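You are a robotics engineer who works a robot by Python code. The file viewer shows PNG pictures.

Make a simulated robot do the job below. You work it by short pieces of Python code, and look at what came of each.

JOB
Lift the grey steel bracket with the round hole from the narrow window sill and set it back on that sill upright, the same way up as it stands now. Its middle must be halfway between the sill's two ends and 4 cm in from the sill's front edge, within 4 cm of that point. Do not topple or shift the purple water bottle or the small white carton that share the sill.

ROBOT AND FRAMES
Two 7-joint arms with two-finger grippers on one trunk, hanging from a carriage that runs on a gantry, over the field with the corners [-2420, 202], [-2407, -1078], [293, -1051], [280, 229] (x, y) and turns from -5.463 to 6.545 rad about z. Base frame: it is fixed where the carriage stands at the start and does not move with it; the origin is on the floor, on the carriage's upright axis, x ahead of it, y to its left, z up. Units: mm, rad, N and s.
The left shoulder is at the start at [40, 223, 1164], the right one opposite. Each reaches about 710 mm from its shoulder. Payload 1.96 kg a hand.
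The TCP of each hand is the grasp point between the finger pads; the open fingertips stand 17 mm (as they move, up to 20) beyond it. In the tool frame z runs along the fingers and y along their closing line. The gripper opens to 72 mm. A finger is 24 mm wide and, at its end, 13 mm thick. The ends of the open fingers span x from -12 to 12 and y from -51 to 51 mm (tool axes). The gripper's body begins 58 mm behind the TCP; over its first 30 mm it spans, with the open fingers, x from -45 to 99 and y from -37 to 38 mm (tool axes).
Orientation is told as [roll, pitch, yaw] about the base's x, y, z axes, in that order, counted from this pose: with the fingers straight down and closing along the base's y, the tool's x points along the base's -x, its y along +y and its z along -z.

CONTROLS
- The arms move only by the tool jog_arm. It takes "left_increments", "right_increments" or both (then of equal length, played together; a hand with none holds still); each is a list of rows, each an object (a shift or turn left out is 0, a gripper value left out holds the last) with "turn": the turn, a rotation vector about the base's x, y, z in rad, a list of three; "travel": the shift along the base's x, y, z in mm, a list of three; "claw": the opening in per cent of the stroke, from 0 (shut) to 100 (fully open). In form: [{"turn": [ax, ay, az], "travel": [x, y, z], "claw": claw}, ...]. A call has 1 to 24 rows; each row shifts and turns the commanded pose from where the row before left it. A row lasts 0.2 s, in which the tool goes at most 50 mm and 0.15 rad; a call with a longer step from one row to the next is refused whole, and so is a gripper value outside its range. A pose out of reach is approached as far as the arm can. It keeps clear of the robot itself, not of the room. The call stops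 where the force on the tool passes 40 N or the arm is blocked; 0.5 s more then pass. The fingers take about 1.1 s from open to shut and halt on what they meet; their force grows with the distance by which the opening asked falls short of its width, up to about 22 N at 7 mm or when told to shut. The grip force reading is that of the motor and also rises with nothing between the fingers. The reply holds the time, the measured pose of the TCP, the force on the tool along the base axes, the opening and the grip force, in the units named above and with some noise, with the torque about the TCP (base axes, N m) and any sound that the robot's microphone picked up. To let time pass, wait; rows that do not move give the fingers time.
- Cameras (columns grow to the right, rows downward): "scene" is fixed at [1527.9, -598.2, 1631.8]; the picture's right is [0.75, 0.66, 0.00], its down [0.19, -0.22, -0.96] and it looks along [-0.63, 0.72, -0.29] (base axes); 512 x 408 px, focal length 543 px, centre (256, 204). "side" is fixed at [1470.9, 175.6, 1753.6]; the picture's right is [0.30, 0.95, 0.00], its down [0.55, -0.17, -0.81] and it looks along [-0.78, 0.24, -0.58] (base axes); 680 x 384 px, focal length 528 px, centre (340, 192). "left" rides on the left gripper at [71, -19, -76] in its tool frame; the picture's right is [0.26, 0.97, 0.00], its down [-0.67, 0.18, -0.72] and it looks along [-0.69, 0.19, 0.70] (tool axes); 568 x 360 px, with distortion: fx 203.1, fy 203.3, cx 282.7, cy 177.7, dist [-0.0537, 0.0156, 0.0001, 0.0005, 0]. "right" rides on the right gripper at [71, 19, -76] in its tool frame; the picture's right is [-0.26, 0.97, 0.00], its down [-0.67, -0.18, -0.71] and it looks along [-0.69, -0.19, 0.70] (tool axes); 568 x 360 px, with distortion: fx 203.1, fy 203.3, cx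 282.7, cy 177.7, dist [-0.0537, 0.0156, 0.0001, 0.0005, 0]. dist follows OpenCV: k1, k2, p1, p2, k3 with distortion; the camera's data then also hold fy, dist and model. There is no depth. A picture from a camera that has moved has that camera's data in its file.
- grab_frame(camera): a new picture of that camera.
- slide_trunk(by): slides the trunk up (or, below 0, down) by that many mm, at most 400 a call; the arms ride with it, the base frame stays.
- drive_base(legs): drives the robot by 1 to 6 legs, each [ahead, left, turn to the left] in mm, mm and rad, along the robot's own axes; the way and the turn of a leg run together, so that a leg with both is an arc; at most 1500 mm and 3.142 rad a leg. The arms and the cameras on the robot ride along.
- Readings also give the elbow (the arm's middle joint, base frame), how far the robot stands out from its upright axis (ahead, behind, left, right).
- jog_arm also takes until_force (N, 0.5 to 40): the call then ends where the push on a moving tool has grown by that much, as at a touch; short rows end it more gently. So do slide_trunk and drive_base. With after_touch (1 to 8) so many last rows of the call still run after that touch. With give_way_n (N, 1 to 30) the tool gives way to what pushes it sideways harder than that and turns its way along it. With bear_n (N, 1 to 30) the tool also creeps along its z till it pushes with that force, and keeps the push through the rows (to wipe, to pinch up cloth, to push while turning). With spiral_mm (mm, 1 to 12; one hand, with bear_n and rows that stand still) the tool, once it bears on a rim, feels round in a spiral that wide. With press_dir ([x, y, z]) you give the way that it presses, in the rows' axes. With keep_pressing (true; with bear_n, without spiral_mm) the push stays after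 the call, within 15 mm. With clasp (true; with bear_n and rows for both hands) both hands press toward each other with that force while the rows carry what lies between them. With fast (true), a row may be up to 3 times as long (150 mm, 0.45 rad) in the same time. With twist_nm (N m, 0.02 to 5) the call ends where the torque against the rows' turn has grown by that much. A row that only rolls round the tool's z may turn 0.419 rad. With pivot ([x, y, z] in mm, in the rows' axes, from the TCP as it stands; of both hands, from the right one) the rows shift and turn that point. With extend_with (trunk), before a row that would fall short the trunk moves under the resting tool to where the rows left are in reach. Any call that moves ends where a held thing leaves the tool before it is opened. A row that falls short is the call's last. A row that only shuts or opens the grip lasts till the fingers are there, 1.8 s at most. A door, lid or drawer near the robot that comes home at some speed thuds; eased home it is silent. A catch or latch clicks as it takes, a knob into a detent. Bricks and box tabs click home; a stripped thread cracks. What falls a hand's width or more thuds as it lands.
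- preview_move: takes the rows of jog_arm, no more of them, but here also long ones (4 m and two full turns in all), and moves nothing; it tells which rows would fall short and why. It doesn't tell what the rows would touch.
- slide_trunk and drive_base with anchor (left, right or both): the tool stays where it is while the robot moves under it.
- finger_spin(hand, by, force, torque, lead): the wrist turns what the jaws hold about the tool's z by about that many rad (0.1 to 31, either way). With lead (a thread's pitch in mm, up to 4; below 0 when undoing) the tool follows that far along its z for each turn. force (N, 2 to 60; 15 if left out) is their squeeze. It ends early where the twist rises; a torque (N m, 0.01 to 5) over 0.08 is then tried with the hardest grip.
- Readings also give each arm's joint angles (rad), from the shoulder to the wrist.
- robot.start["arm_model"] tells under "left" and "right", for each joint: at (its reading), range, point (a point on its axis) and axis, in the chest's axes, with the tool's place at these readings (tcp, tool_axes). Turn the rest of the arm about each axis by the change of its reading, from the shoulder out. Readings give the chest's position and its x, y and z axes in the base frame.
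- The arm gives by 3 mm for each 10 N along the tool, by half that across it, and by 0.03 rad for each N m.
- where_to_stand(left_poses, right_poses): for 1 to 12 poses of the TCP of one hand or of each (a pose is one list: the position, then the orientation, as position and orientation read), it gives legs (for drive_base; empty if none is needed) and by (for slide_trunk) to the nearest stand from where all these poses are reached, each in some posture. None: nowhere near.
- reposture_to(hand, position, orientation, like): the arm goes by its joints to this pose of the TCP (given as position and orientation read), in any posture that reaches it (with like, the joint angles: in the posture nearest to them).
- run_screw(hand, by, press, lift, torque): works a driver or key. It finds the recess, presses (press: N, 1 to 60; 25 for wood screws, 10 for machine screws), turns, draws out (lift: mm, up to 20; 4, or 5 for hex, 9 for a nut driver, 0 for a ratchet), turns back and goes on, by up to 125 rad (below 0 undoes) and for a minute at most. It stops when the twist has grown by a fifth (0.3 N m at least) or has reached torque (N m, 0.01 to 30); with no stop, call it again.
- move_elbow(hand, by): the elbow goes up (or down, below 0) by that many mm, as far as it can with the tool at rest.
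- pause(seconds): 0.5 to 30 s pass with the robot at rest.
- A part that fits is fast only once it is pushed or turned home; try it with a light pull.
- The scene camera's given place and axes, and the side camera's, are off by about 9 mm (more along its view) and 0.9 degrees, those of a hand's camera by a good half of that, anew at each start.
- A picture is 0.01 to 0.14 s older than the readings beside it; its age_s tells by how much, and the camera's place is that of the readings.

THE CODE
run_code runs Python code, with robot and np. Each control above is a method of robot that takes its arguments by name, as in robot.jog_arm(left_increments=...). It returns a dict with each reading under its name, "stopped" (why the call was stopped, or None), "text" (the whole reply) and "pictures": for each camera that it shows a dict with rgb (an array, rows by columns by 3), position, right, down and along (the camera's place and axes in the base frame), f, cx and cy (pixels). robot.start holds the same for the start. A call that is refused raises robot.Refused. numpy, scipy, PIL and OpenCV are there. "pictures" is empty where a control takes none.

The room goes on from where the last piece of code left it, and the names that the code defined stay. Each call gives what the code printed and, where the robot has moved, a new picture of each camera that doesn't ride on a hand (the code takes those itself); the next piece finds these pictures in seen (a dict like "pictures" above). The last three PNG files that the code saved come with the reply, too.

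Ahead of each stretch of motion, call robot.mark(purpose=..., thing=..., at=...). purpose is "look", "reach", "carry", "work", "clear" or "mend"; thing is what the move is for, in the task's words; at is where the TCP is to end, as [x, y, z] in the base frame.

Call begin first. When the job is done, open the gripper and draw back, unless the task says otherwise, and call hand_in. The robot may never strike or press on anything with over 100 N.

Request:
begin()

```text
The code runs in /workdir/runs/start0.
t: 0.0
left_position: [350.2, 370.2, 1310.7]
left_orientation: [0.001, -0.001, 0.001]
left_force: [-0.5, 0.6, 0.3]
left_wrist_torque: [-0.01, 0.02, 0.01]
left_grip_width: 71.9
left_grasp_force: 0.0
left_joint angles: [2.957, 0.236, -0.398, 1.131, -0.684, -1.796, 0.232]
left_elbow: [111.1, 297.7, 1405.9]
right_position: [309.9, 26.2, 1223.3]
right_orientation: [0.0, -0.001, -0.001]
right_force: [-0.3, -0.7, -0.6]
right_wrist_torque: [-0.01, 0.01, 0.01]
right_grip_width: 71.9
right_grasp_force: 0.1
right_joint angles: [2.861, -0.194, 0.963, 1.354, 0.885, -1.412, 0.093]
right_elbow: [127.4, -149.1, 1399.4]
trunk travel left (down, up): [-487.0, 353.0]
robot x, y, heading: [-1.0, 1.5, 0.0]
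stands out: [396.0, 94.0, 427.0, 282.0]
chest position: [0.4, 1.3, 1164.3]
chest axes: [[1.0, 0.0, 0.0], [0.0, 1.0, 0.0], [0.0, 0.0, 1.0]]
at 0 s; pictures: scene, side
```

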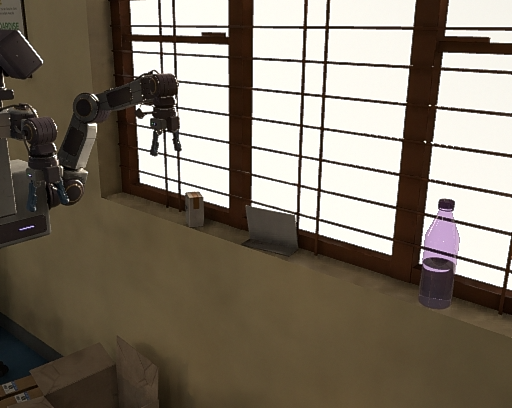

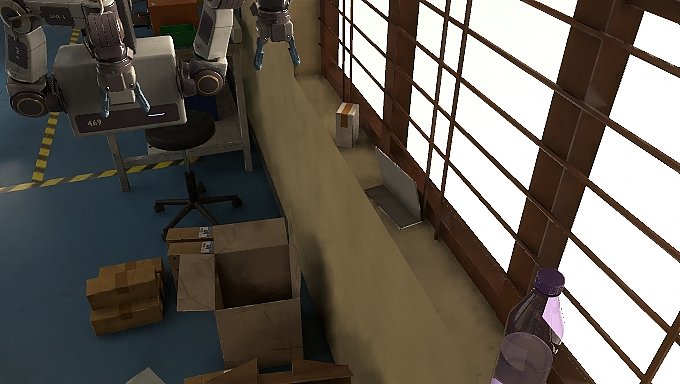

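```python
from PIL import Image
import cv2, json
print(robot.start.keys())
P=robot.start['pictures']
for k,v in P.items():
    print(k,{a:(b if a!='rgb' else b.shape) for a,b in v.items()})
print(robot.start['arm_model'])
fr={}
for c in ['scene','side','left','right']:
    r=robot.grab_frame(camera=c)
    fr[c]=r['pictures'][c]
    print(c,{a:(b if a!='rgb' else b.shape) for a,b in fr[c].items()})
def up(rgb,name,s=2,box=None):
    im=Image.fromarray(rgb)
    if box: im=im.crop(box)
    im=im.resize((int(im.width*s),int(im.height*s)),Image.BICUBIC); im.save(name)
up(fr['scene']['rgb'],'scene.png',3)
up(fr['side']['rgb'],'side.png',2.5)
up(fr['left']['rgb'],'left.png',2.5)
```

```text
dict_keys(['stopped', 'text', 't', 'left_position', 'left_orientation', 'left_force', 'left_wrist_torque', 'left_grip_width', 'left_grasp_force', 'left_joint angles', 'left_elbow', 'right_position', 'right_orientation', 'right_force', 'right_wrist_torque', 'right_grip_width', 'right_grasp_force', 'right_joint angles', 'right_elbow', 'trunk travel left (down, up)', 'robot x, y, heading', 'stands out', 'chest position', 'chest axes', 'pictures', 'arm_model'])
scene {'position': array([1527.9, -598.2, 1631.8]), 'right': array([0.7537, 0.6572, 0.    ]), 'down': array([ 0.1904, -0.2183, -0.9571]), 'along': array([-0.629 ,  0.7214, -0.2897]), 'f': 542.8, 'cx': 256.0, 'cy': 204.0, 'age_s': 0.026, 'rgb': (408, 512, 3)}
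right {'position': array([ 240.3,   44.9, 1299.3]), 'right': array([2.630e-01, 9.648e-01, 6.000e-04]), 'down': array([ 0.6732, -0.184 ,  0.7162]), 'along': array([ 0.6911, -0.1879, -0.6979]), 'f': 203.1, 'cx': 282.7, 'cy': 177.7, 'fy': 203.3, 'dist': array([-0.0537,  0.0156,  0.0001,  0.0005,  0.    ]), 'model': 'radial', 'age_s': 0.024, 'rgb': (360, 568, 3)}
left {'position': array([ 280.8,  350.5, 1386.2]), 'right': array([-2.622e-01,  9.651e-01,  4.000e-04]), 'down': array([0.6751, 0.183 , 0.7148]), 'along': array([ 0.6897,  0.1876, -0.6994]), 'f': 203.1, 'cx': 282.7, 'cy': 177.7, 'fy': 203.3, 'dist': array([-0.0537,  0.0156,  0.0001,  0.0005,  0.    ]), 'model': 'radial', 'age_s': 0.028, 'rgb': (360, 568, 3)}
side {'position': array([1470.9,  175.6, 1753.6]), 'right': array([0.2982, 0.9545, 0.    ]), 'down': array([ 0.5531, -0.1728, -0.815 ]), 'along': array([-0.7779,  0.2431, -0.5794]), 'f': 527.5, 'cx': 340.0, 'cy': 192.0, 'age_s': 0.031, 'rgb': (384, 680, 3)}
{'left': {'at': [2.95694, 0.23614, -0.39846, 1.1315, -0.68417, -1.79525, 0.23248], 'range': [[-1.15192, 2.96706], [-0.40143, 2.56563], [-2.56563, 2.56563], [0.03491, 2.51327], [-1.46608, 1.46608], [-2.00713, 2.00713], [-3.00197, 3.00197]], 'point': [[40.0, 157.9, 0.0], [40.0, 222.7, 0.0], [54.0, 241.0, 74.7], [111.2, 294.1, 241.9], [284.9, 385.5, 304.2], [350.7, 369.9, 319.6], [350.7, 369.9, 264.6]], 'axis': [[0.0, -1.0, 0.0], [-0.983, 0.0, 0.1836], [-0.1785, -0.2339, -0.9557], [-0.421, 0.8961, -0.1407], [-0.2167, 0.0513, 0.9749], [-0.2305, -0.9731, -0.0001], [-0.0001, -0.0001, 1.0]], 'slides': [False, False, False, False, False, False, False], 'tcp': [350.7, 369.9, 146.6], 'tool_axes': [[-1.0, 0.0, -0.0001], [0.0, 1.0, 0.0001], [0.0001, 0.0001, -1.0]]}, 'right': {'at': [2.86094, -0.19303, 0.96342, 1.35472, 0.88506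, -1.41127, 0.0918], 'range': [[-1.15192, 2.96706], [-0.40143, 2.56563], [-2.56563, 2.56563], [0.03491, 2.51327], [-1.46608, 1.46608], [-2.00713, 2.00713], [-3.00197, 3.00197]], 'point': [[40.0, -157.9, 0.0], [40.0, -222.7, 0.0], [61.3, -207.7, 73.7], [124.9, -150.3, 237.2], [241.7, 19.1, 244.2], [309.9, 25.4, 233.2], [310.0, 25.4, 178.2]], 'axis': [[0.0, -1.0, 0.0], [0.9609, 0.0, -0.277], [0.2719, 0.1919, 0.943], [-0.8193, 0.5602, 0.1222], [-0.1573, -0.0146, -0.9874], [0.0922, -0.9957, 0.0], [0.0009, 0.0001, -1.0]], 'slides': [False, False, False, False, False, False, False], 'tcp': [310.1, 25.4, 60.2], 'tool_axes': [[-1.0, -0.0005, -0.0009], [-0.0005, 1.0, 0.0001], [0.0009, 0.0001, -1.0]]}}
scene {'position': array([1527.9, -598.2, 1631.8]), 'right': array([0.7537, 0.6572, 0.    ]), 'down': array([ 0.1904, -0.2183, -0.9571]), 'along': array([-0.629 ,  0.7214, -0.2897]), 'f': 542.8, 'cx': 256.0, 'cy': 204.0, 'age_s': 0.026, 'rgb': (408, 512, 3)}
side {'position': array([1470.9,  175.6, 1753.6]), 'right': array([0.2982, 0.9545, 0.    ]), 'down': array([ 0.5531, -0.1728, -0.815 ]), 'along': array([-0.7779,  0.2431, -0.5794]), 'f': 527.5, 'cx': 340.0, 'cy': 192.0, 'age_s': 0.031, 'rgb': (384, 680, 3)}
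left {'position': array([ 280.8,  350.5, 1386.2]), 'right': array([-2.622e-01,  9.651e-01,  4.000e-04]), 'down': array([0.6751, 0.183 , 0.7148]), 'along': array([ 0.6897,  0.1876, -0.6994]), 'f': 203.1, 'cx': 282.7, 'cy': 177.7, 'fy': 203.3, 'dist': array([-0.0537,  0.0156,  0.0001,  0.0005,  0.    ]), 'model': 'radial', 'age_s': 0.028, 'rgb': (360, 568, 3)}
right {'position': array([ 240.3,   44.9, 1299.3]), 'right': array([2.630e-01, 9.648e-01, 6.000e-04]), 'down': array([ 0.6732, -0.184 ,  0.7162]), 'along': array([ 0.6911, -0.1879, -0.6979]), 'f': 203.1, 'cx': 282.7, 'cy': 177.7, 'fy': 203.3, 'dist': array([-0.0537,  0.0156,  0.0001,  0.0005,  0.    ]), 'model': 'radial', 'age_s': 0.024, 'rgb': (360, 568, 3)}
at 0 s; pictures: scene.png, side.png, left.png
```

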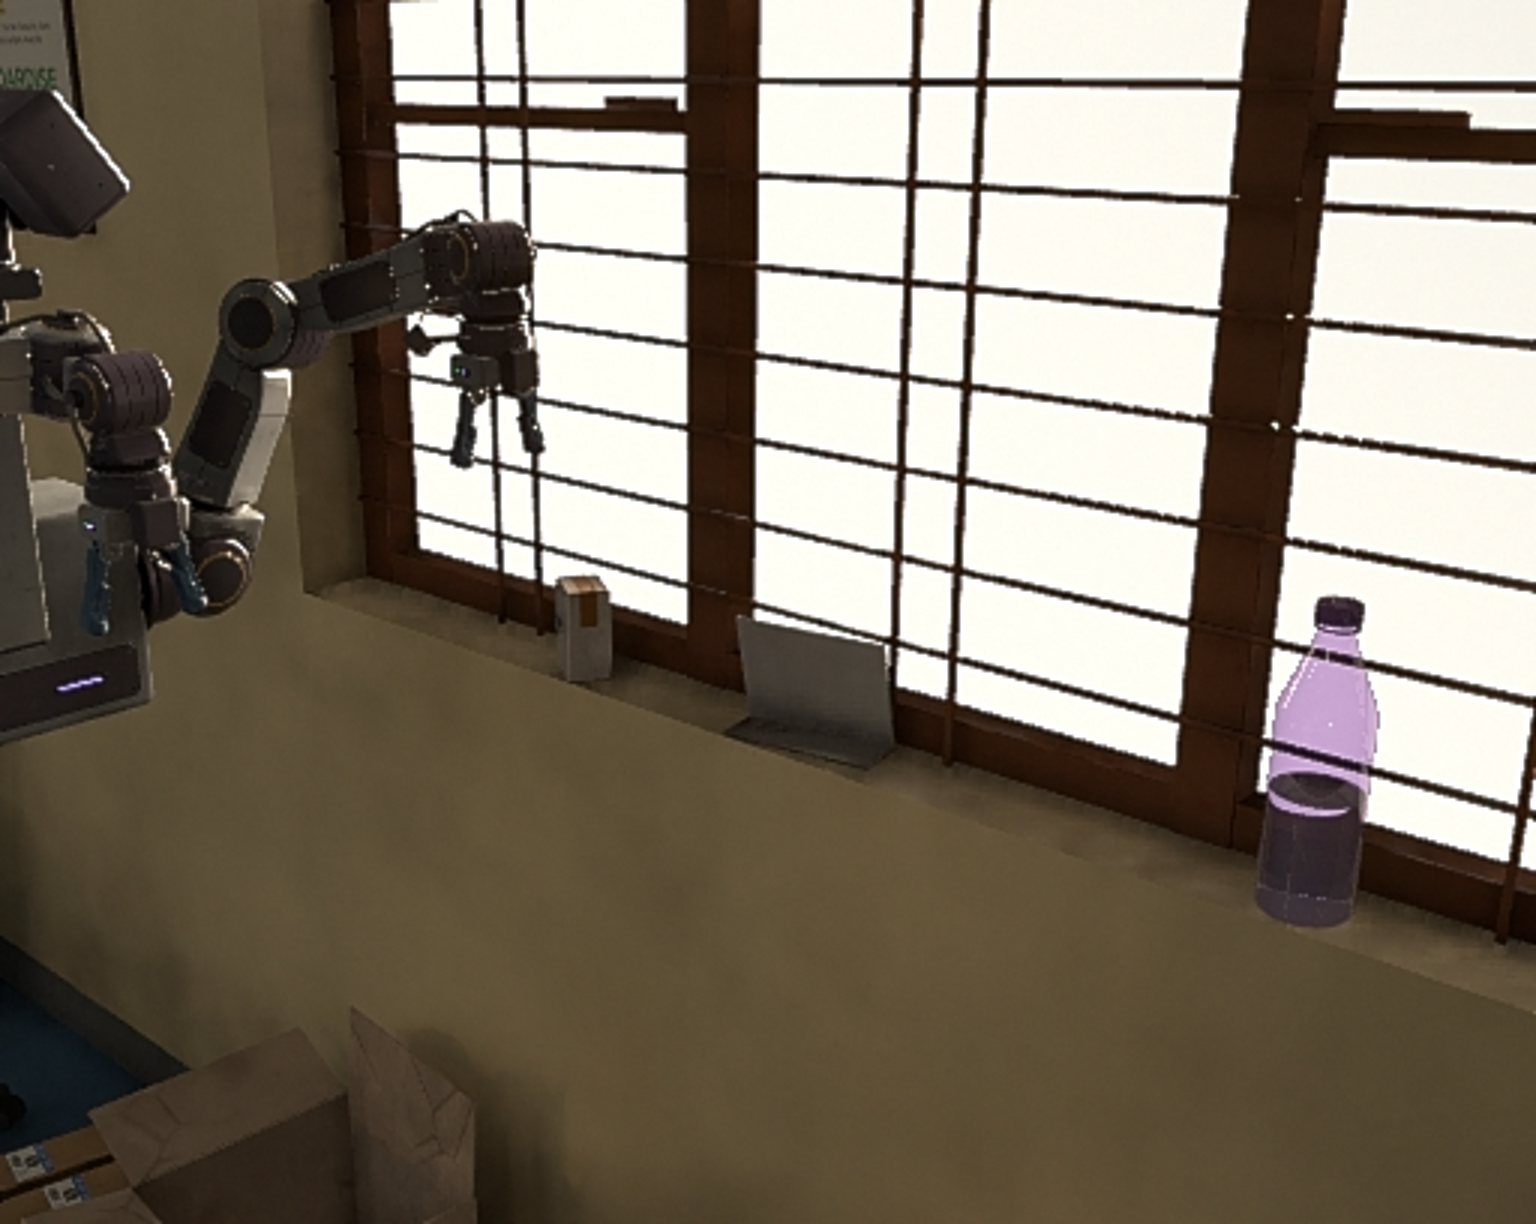

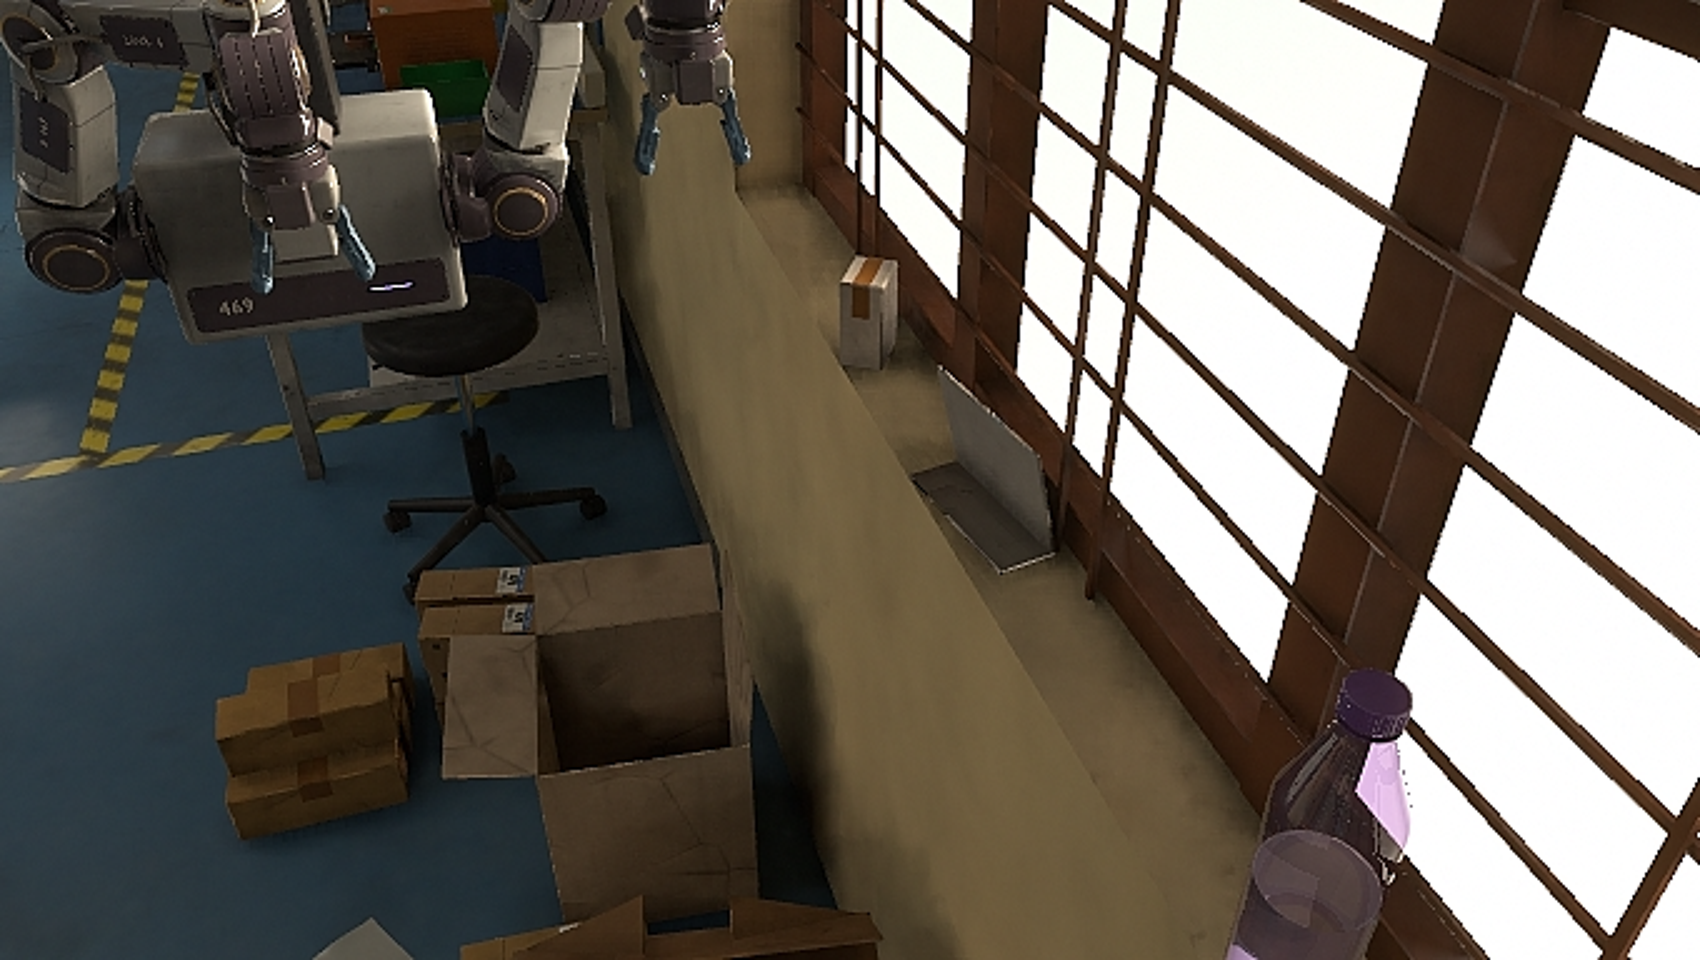

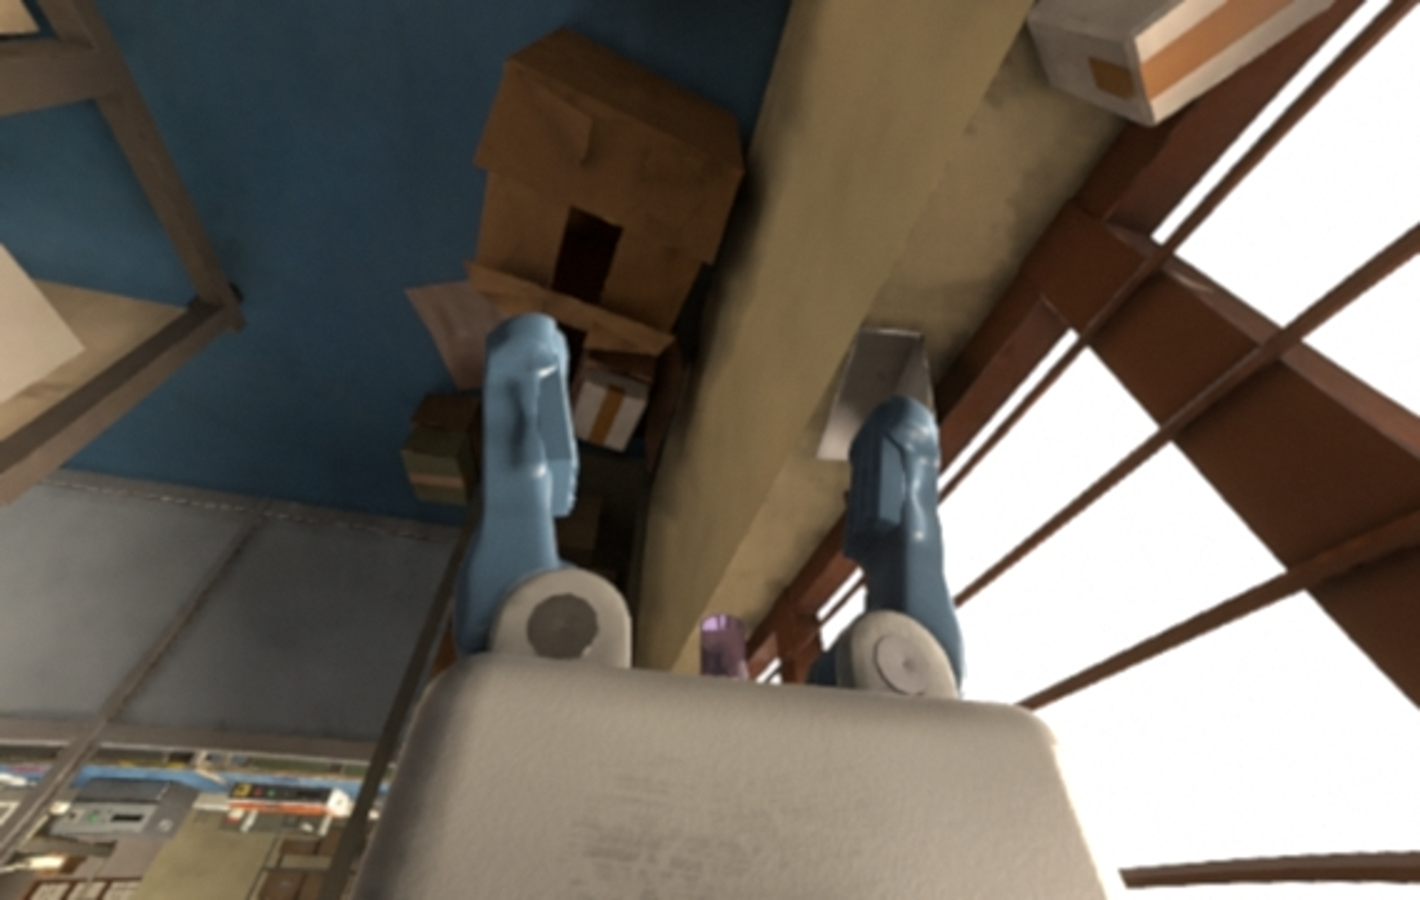

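```python
up(fr['right']['rgb'][::-1,::-1],'right.png',3)
def gam(rgb,g=0.6): return (255*(rgb/255.)**g).astype(np.uint8)
up(gam(fr['scene']['rgb']),'a.png',10,(230,190,320,270))
up(gam(fr['side']['rgb']),'b.png',10,(350,135,450,245))
```

```text
at 0 s; pictures: right.png, a.png, b.png
```

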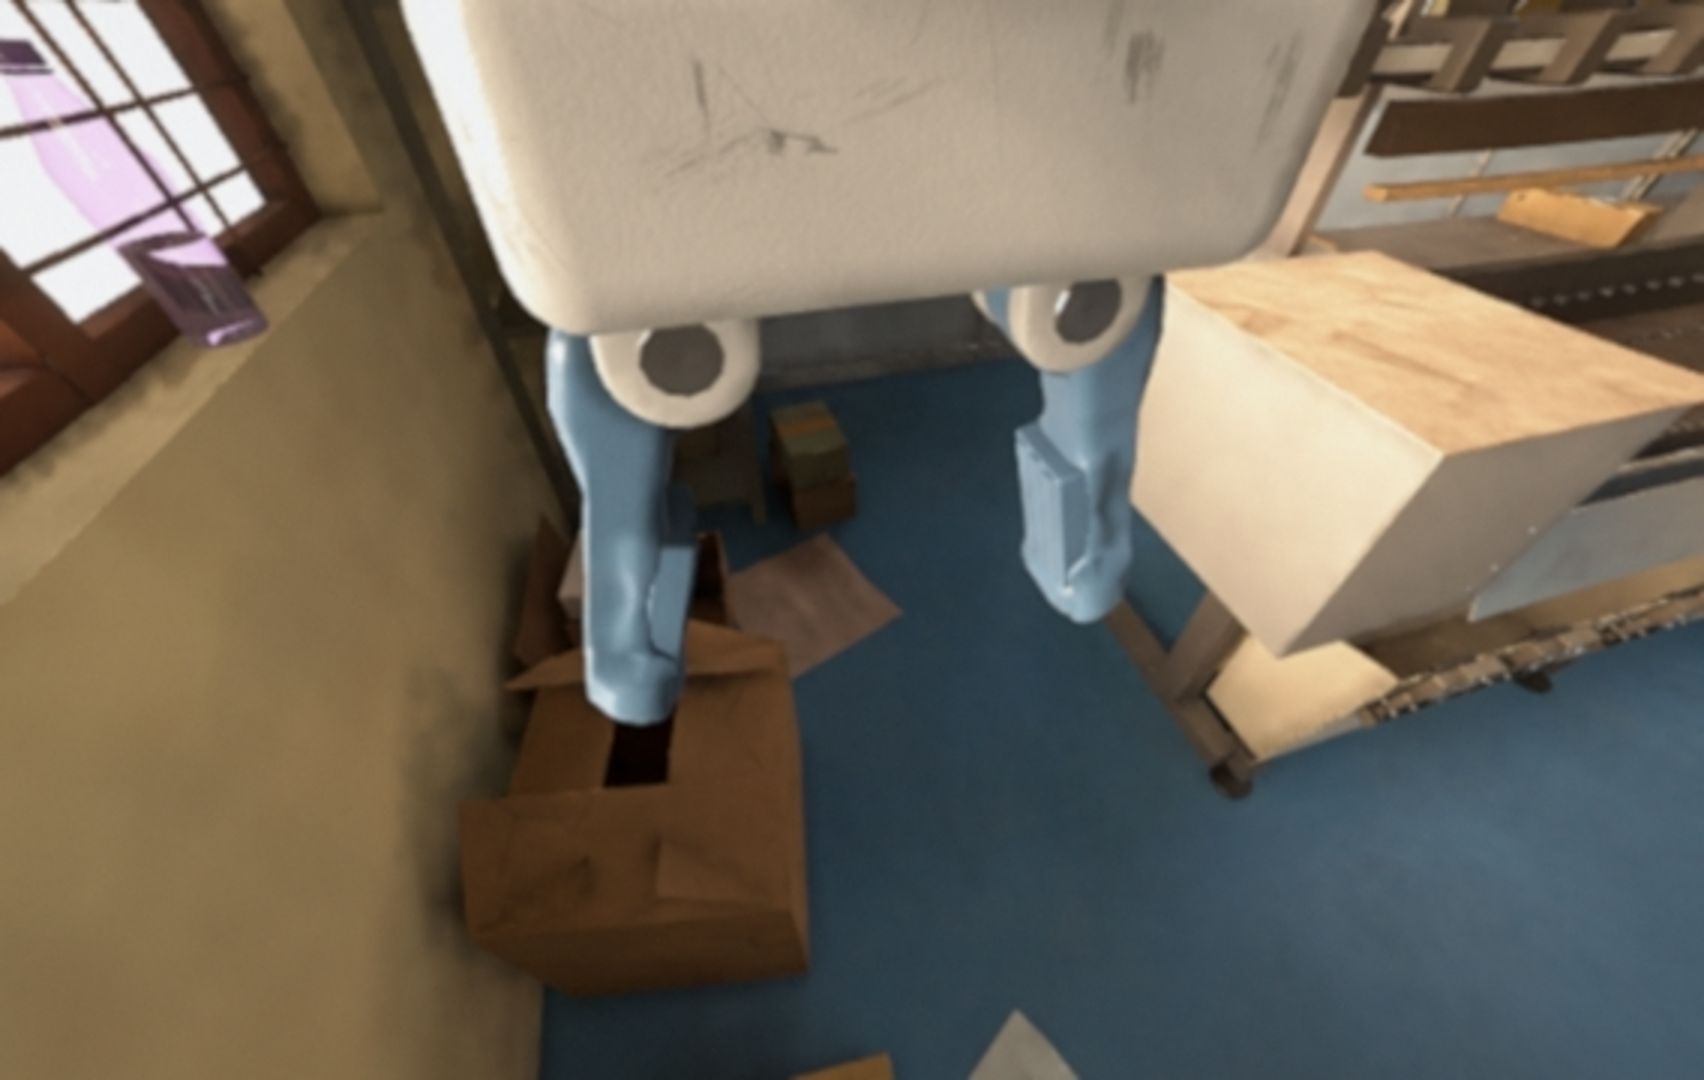

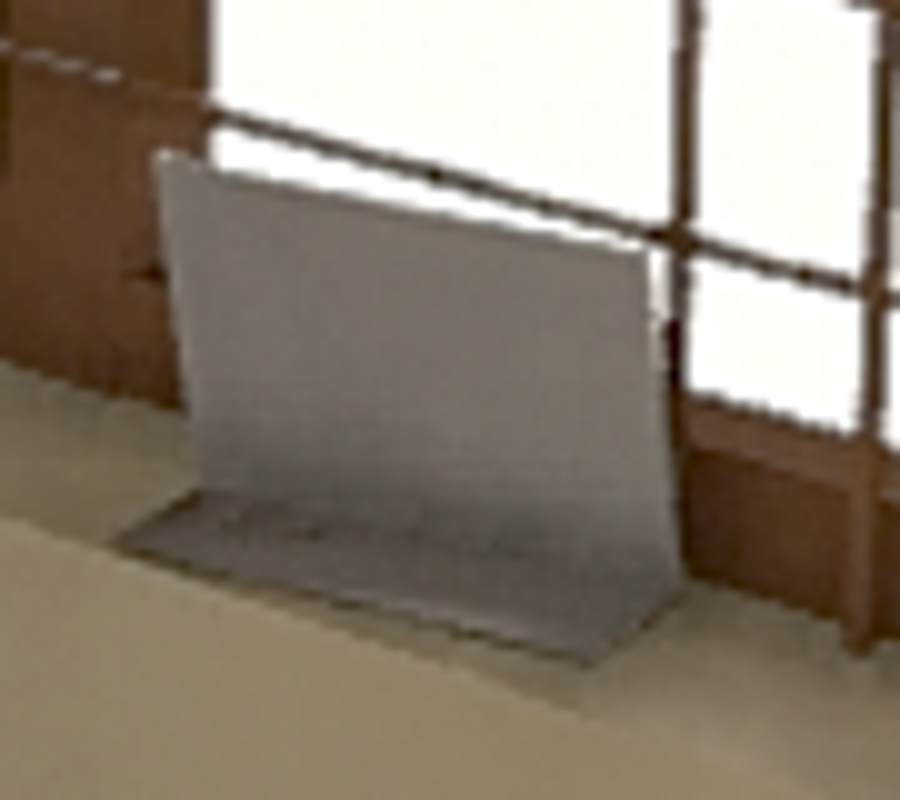

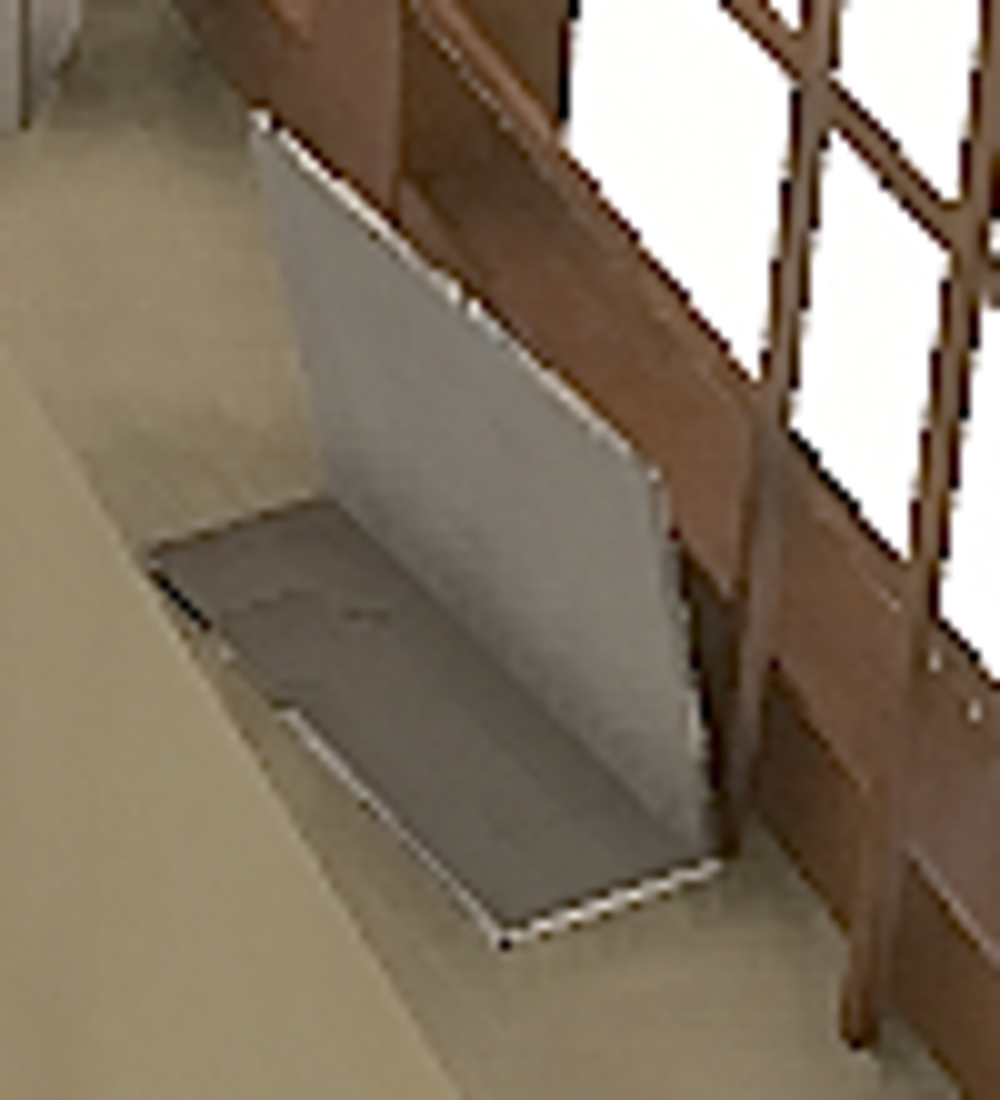

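```python
def ray(c,u,v):
    if 'dist' in c:
        K=np.array([[c['f'],0,c['cx']],[0,c['fy'],c['cy']],[0,0,1]])
        x,y=cv2.undistortPointsIter(np.array([[[u,v]]],float),K,np.array(c['dist']),None,None,(3,100,1e-9))[0,0]
    else: x,y=(u-c['cx'])/c['f'],(v-c['cy'])/c['f']
    d=np.array(c['along'])+x*np.array(c['right'])+y*np.array(c['down'])
    return np.array(c['position'],float),d/np.linalg.norm(d)
def proj(c,p):
    q=np.array(p,float)-c['position']; z=q@c['along']; x=q@c['right']/z; y=q@c['down']/z
    if 'dist' in c:
        k1,k2,p1,p2,k3=c['dist']; r2=x*x+y*y; s=1+k1*r2+k2*r2*r2+k3*r2**3
        x,y=x*s+2*p1*x*y+p2*(r2+2*x*x),y*s+p1*(r2+2*y*y)+2*p2*x*y
        return np.array([c['f']*x+c['cx'],c['fy']*y+c['cy']]).T
    return np.array([c['f']*x+c['cx'],c['f']*y+c['cy']]).T
def tri(*rs):
    A=np.zeros((3,3));b=np.zeros(3)
    for o,d in rs:
        M=np.eye(3)-np.outer(d,d);A+=M;b+=M@o
    p=np.linalg.solve(A,b)
    return p,[round(float(np.linalg.norm(np.cross(p-o,d))),1) for o,d in rs]
def onpl(r,ax,val):
    o,d=r; return o+d*(val-o[ax])/d[ax]
np.set_printoptions(precision=3,suppress=True)
sc,sd=fr['scene'],fr['side']
pts={'TL':((246,205),(375.8,146.8)),'TR':((294.8,215.5),(415.5,182.5)),'BR':((298.8,249),(421.8,221.5)),'FR':((289.2,256.2),(400.3,229)),'FL':((241.5,244.5),(364.3,190.8)),'BL':((250,239),(382.8,184.7)),
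'sillL':((304/3,594/3),(737/2.5,192/2.5)),'sillLback':((367/3,575/3),(803/2.5,184/2.5)),'cap':((1340/3,601/3),(1375/2.5,690/2.5)),'barfoot':((948/3,766/3),(1091/2.5,599/2.5))}
for k,(a,b) in pts.items(): print(k,tri(ray(sc,*a),ray(sd,*b)))
up(gam(fr['right']['rgb'][::-1,::-1]),'a.png',8,(0,0,170,130))
up(gam(fr['left']['rgb']),'b.png',8,(290,100,420,220))
up(gam(fr['scene']['rgb']),'c.png',8,(85,150,225,240))
```

```text
TL (array([ 483.1  ,  565.738, 1143.81 ]), [13.4, 13.4])
TR (array([ 644.755,  594.348, 1140.739]), [10.8, 10.8])
BR (array([ 644.004,  619.533, 1030.293]), [10.8, 10.8])
FR (array([ 648.847,  566.604, 1025.24 ]), [10.5, 10.5])
FL (array([ 487.041,  539.774, 1026.249]), [12.2, 12.2])
BL (array([ 475.583,  591.882, 1026.276]), [12.6, 12.6])
sillL (array([-253.676,  541.144, 1024.672]), [18.9, 18.9])
sillLback (array([-243.855,  634.14 , 1030.884]), [20.9, 20.9])
cap (array([1083.458,  574.057, 1281.013]), [5.4, 5.4])
barfoot (array([ 701.118,  627.922, 1022.729]), [11.3, 11.3])
at 0 s; pictures: a.png, b.png, c.png
```

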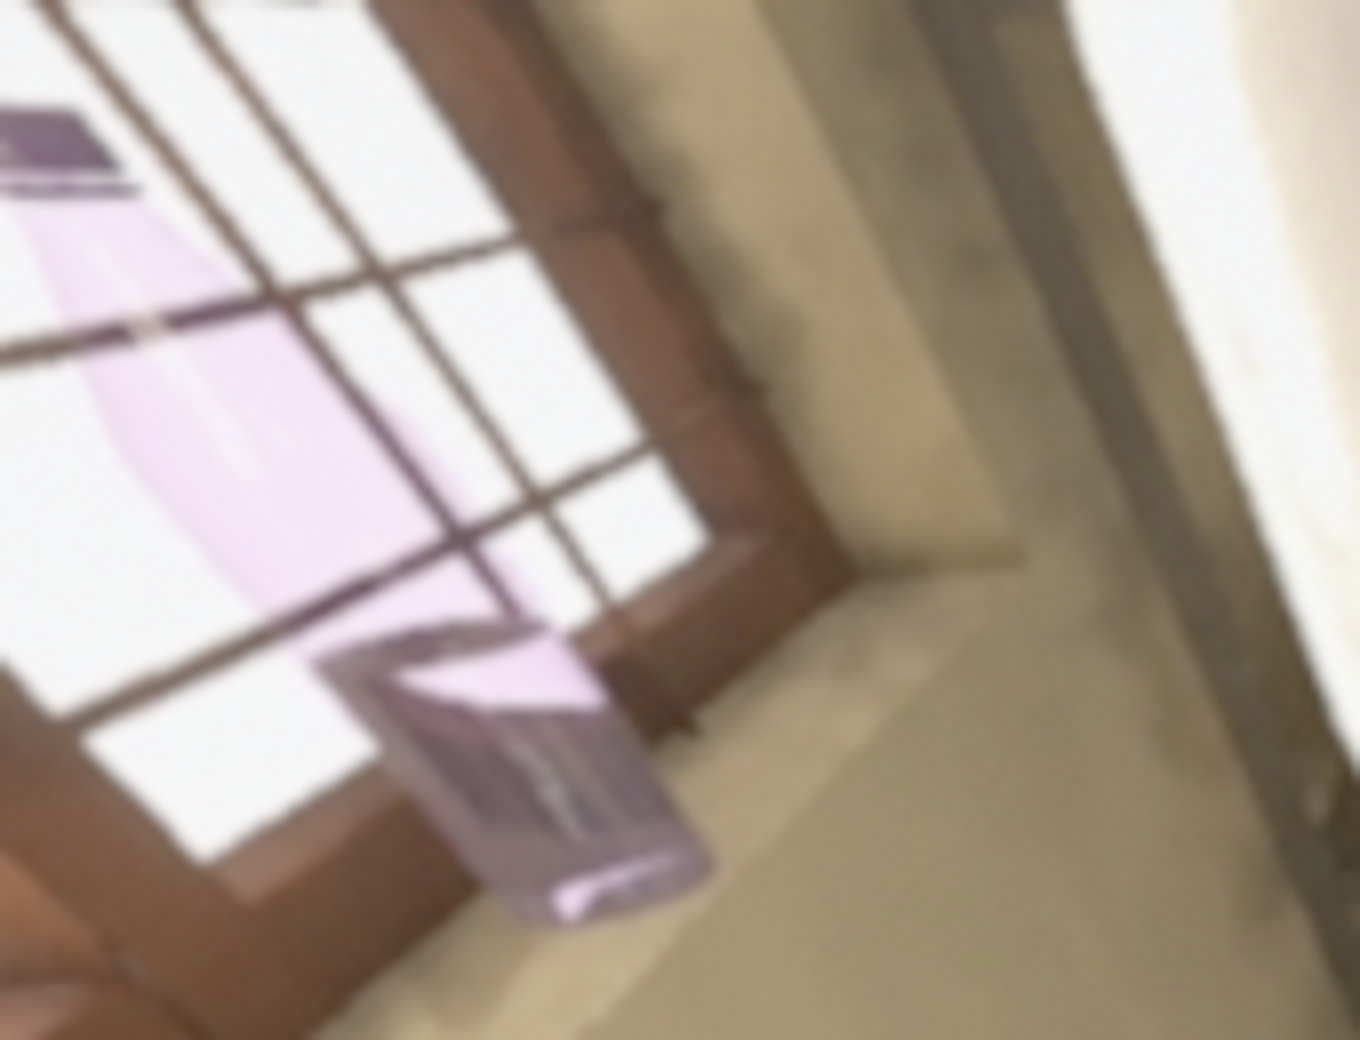

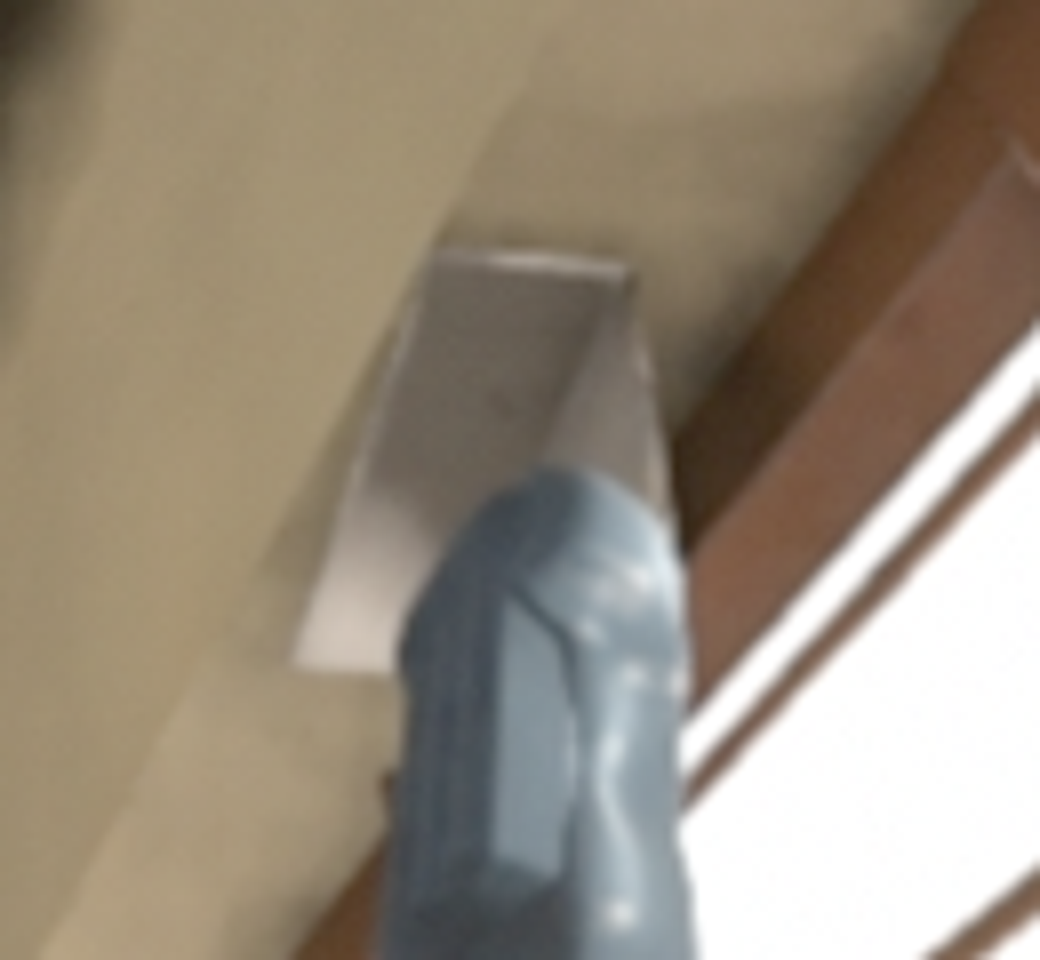

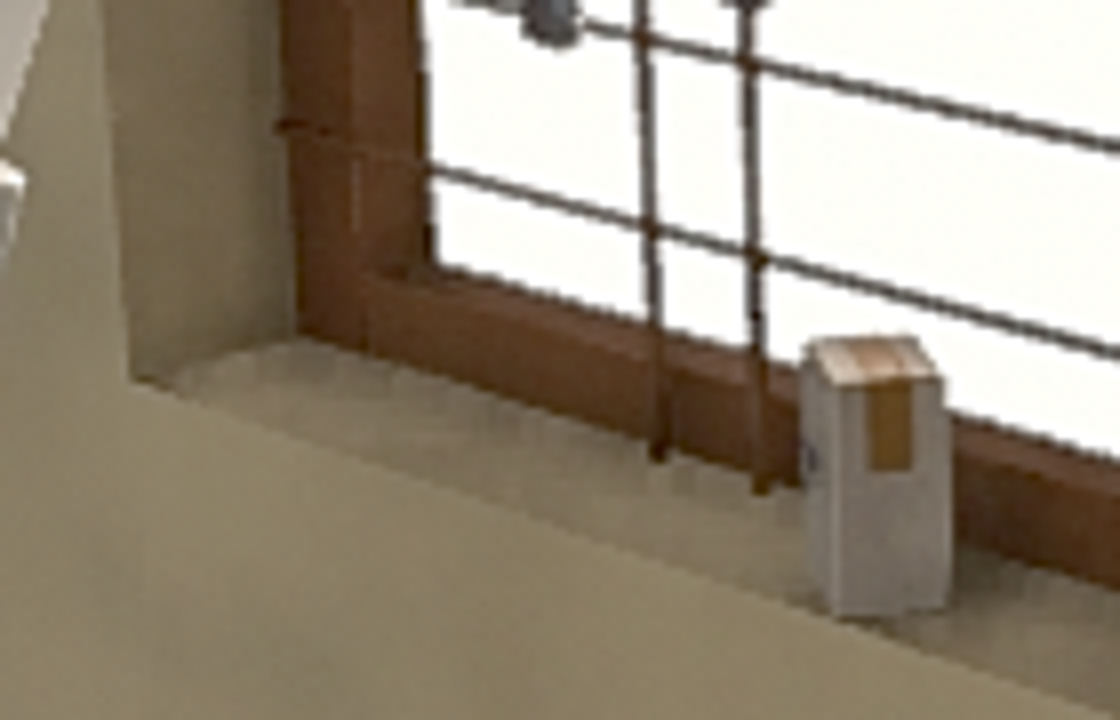

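```python
def avg(cam,n=6):
    L=[robot.grab_frame(camera=cam)['pictures'][cam] for _ in range(n)]
    c=dict(L[0]); c['rgb']=np.mean([l['rgb'] for l in L],0).round().astype(np.uint8)
    for k in ['position','right','down','along']: c[k]=np.mean([l[k] for l in L],0)
    return c
F0={c:avg(c) for c in ['scene','side','left','right']}
from PIL import ImageDraw
def zoom(c,name,box,s,g=0.6,step=10,marks=()):
    im=Image.fromarray(gam(c['rgb'],g)).crop(box); im=im.resize((im.width*s,im.height*s),Image.BICUBIC)
    d=ImageDraw.Draw(im)
    for u in range((box[0]//step+1)*step,box[2],step):
        d.line([((u-box[0])*s,0),((u-box[0])*s,8)],fill=(255,0,0)); d.text(((u-box[0])*s+2,8),str(u),fill=(255,0,0))
    for v in range((box[1]//step+1)*step,box[3],step):
        d.line([(0,(v-box[1])*s),(8,(v-box[1])*s)],fill=(255,0,0)); d.text((10,(v-box[1])*s-5),str(v),fill=(255,0,0))
    for m in marks:
        x,y=(m[0]-box[0])*s,(m[1]-box[1])*s; d.ellipse([x-3,y-3,x+3,y+3],outline=(0,255,0))
    im.save(name)
LP=np.array(robot.start['left_position']);RP=np.array(robot.start['right_position'])
tips=[P_+[0,s*43,-17] for P_ in (LP,RP) for s in(-1,1)]
zoom(F0['scene'],'a.png',(10,110,200,230),7,marks=[proj(F0['scene'],t) for t in tips])
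zoom(F0['side'],'b.png',(85,0,330,130),6,marks=[proj(F0['side'],t) for t in tips])
zoom(F0['left'],'c.png',(160,0,568,300),4,step=20,marks=[proj(F0['left'],t) for t in tips[:2]])
rc=F0['right']
for u,v in [(1035,555),(855,575)]:
    r=ray(rc,568-u/8,360-v/8); print(onpl(r,2,1026),onpl(r,1,555),onpl(r,1,650))
```

```text
[1477.464  500.26  1026.   ] [1626.188  555.     993.146] [1884.293  650.     936.128]
[1468.29   597.361 1026.   ] [1374.133  555.    1046.956] [1585.295  650.     999.959]
at 0 s; pictures: a.png, b.png, c.png
```

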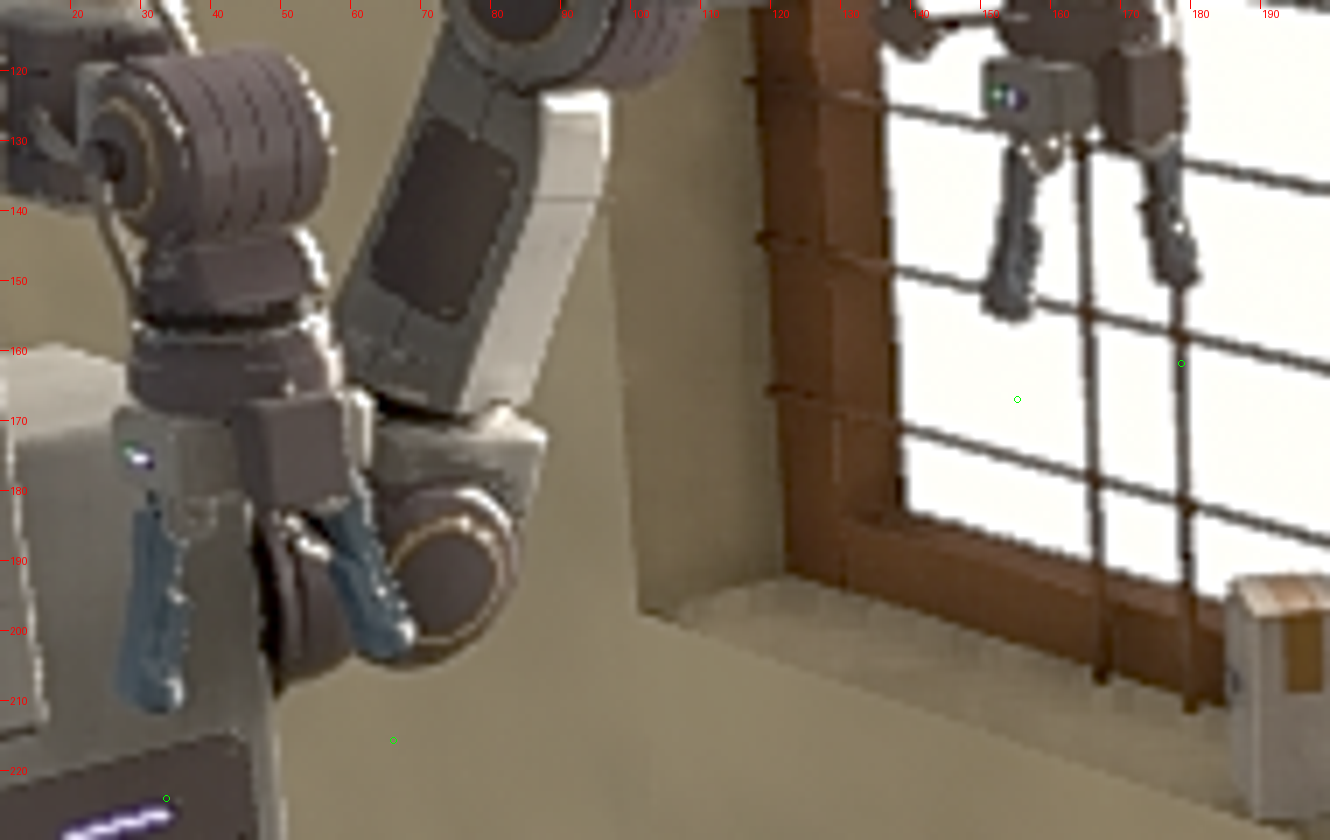

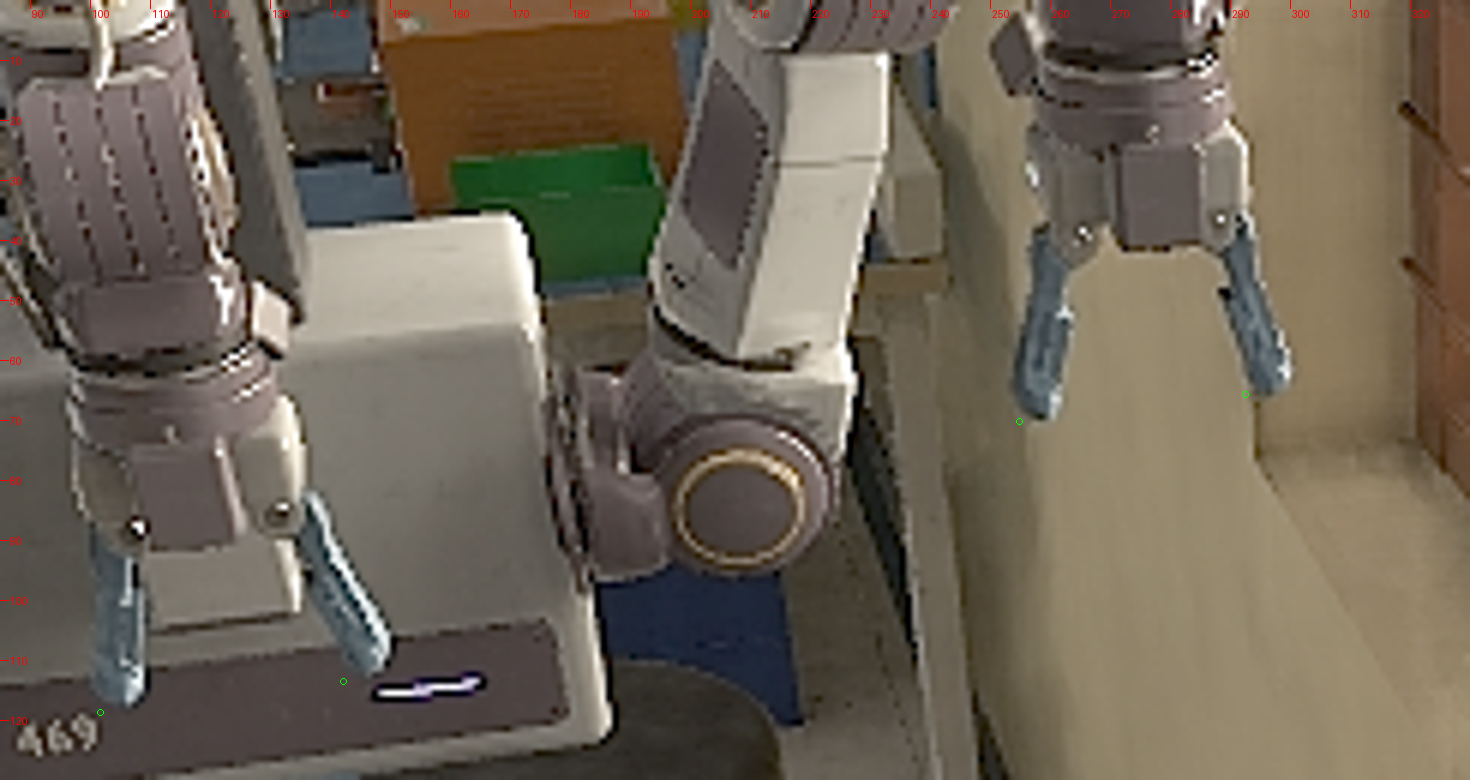

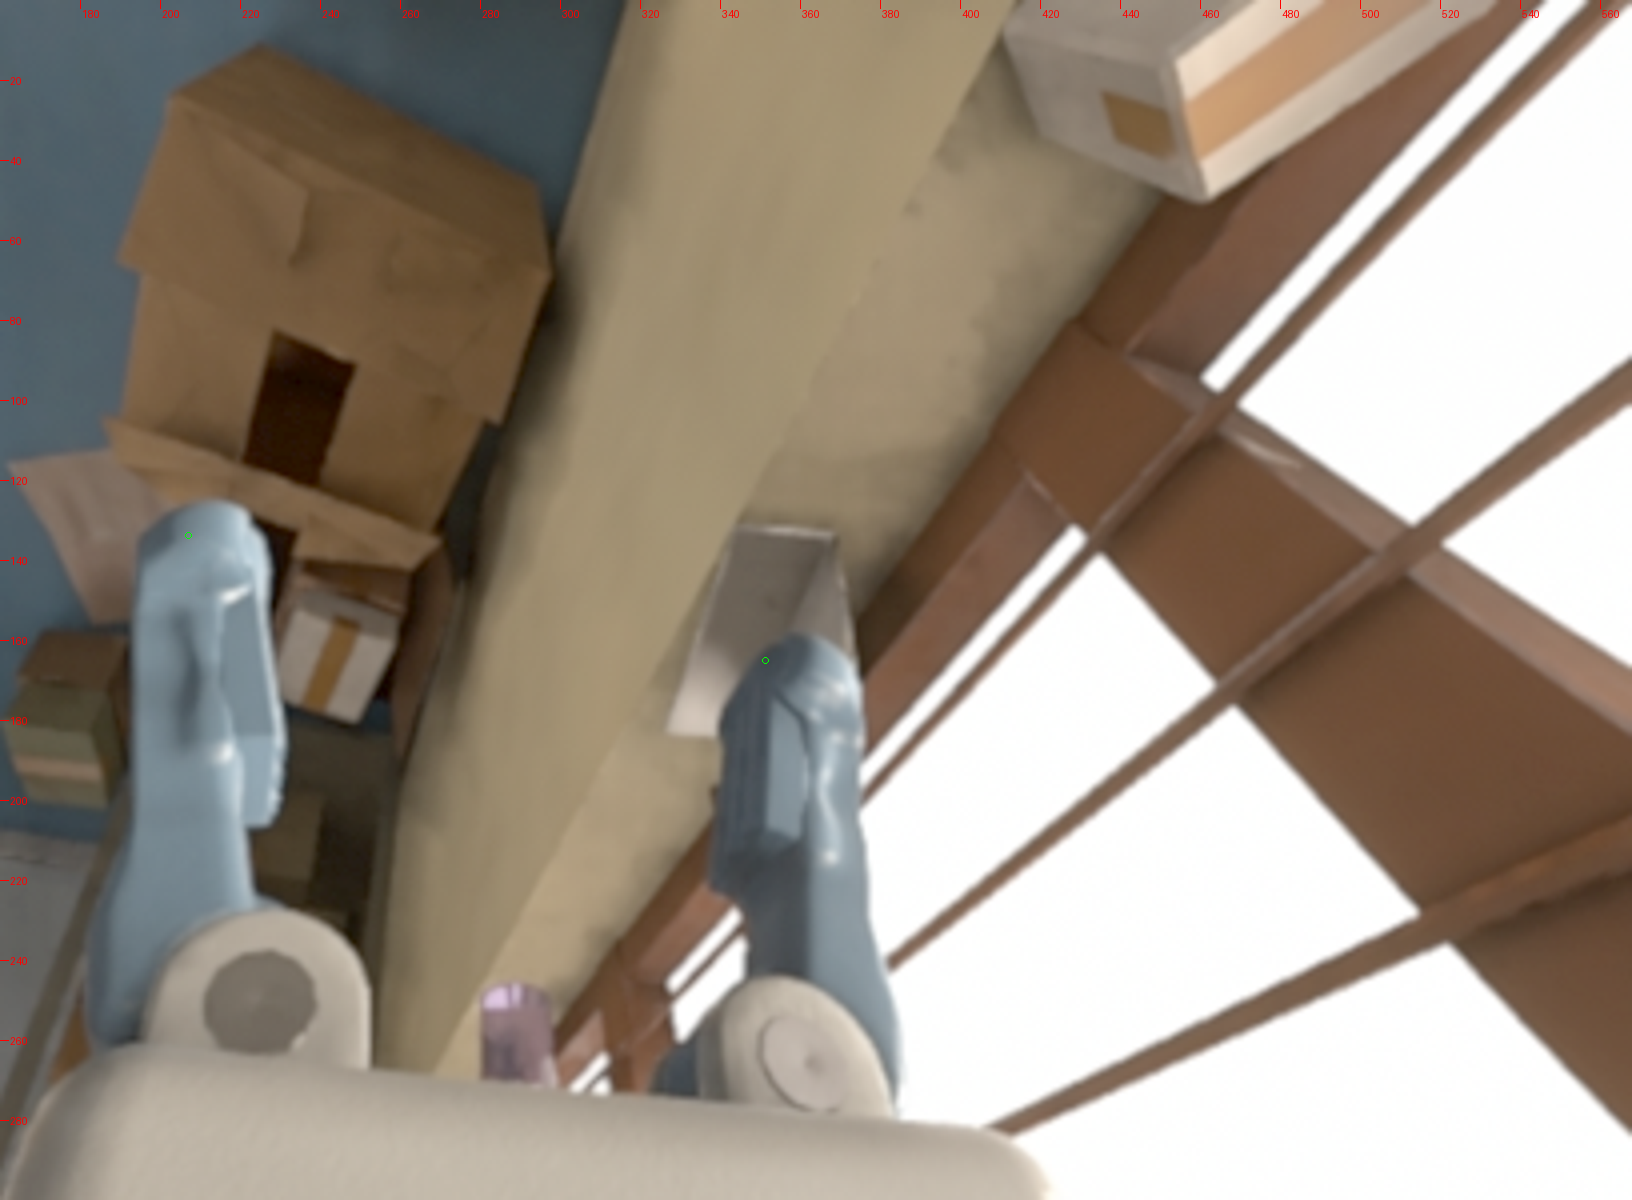

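```python
zoom(F0['scene'],'a.png',(100,0,340,280),5,step=20)
zoom(F0['scene'],'b.png',(280,0,512,350),4,step=20)
zoom(F0['side'],'c.png',(280,0,680,384),4,step=20)
```

```text
at 0 s; pictures: a.png, b.png, c.png
```

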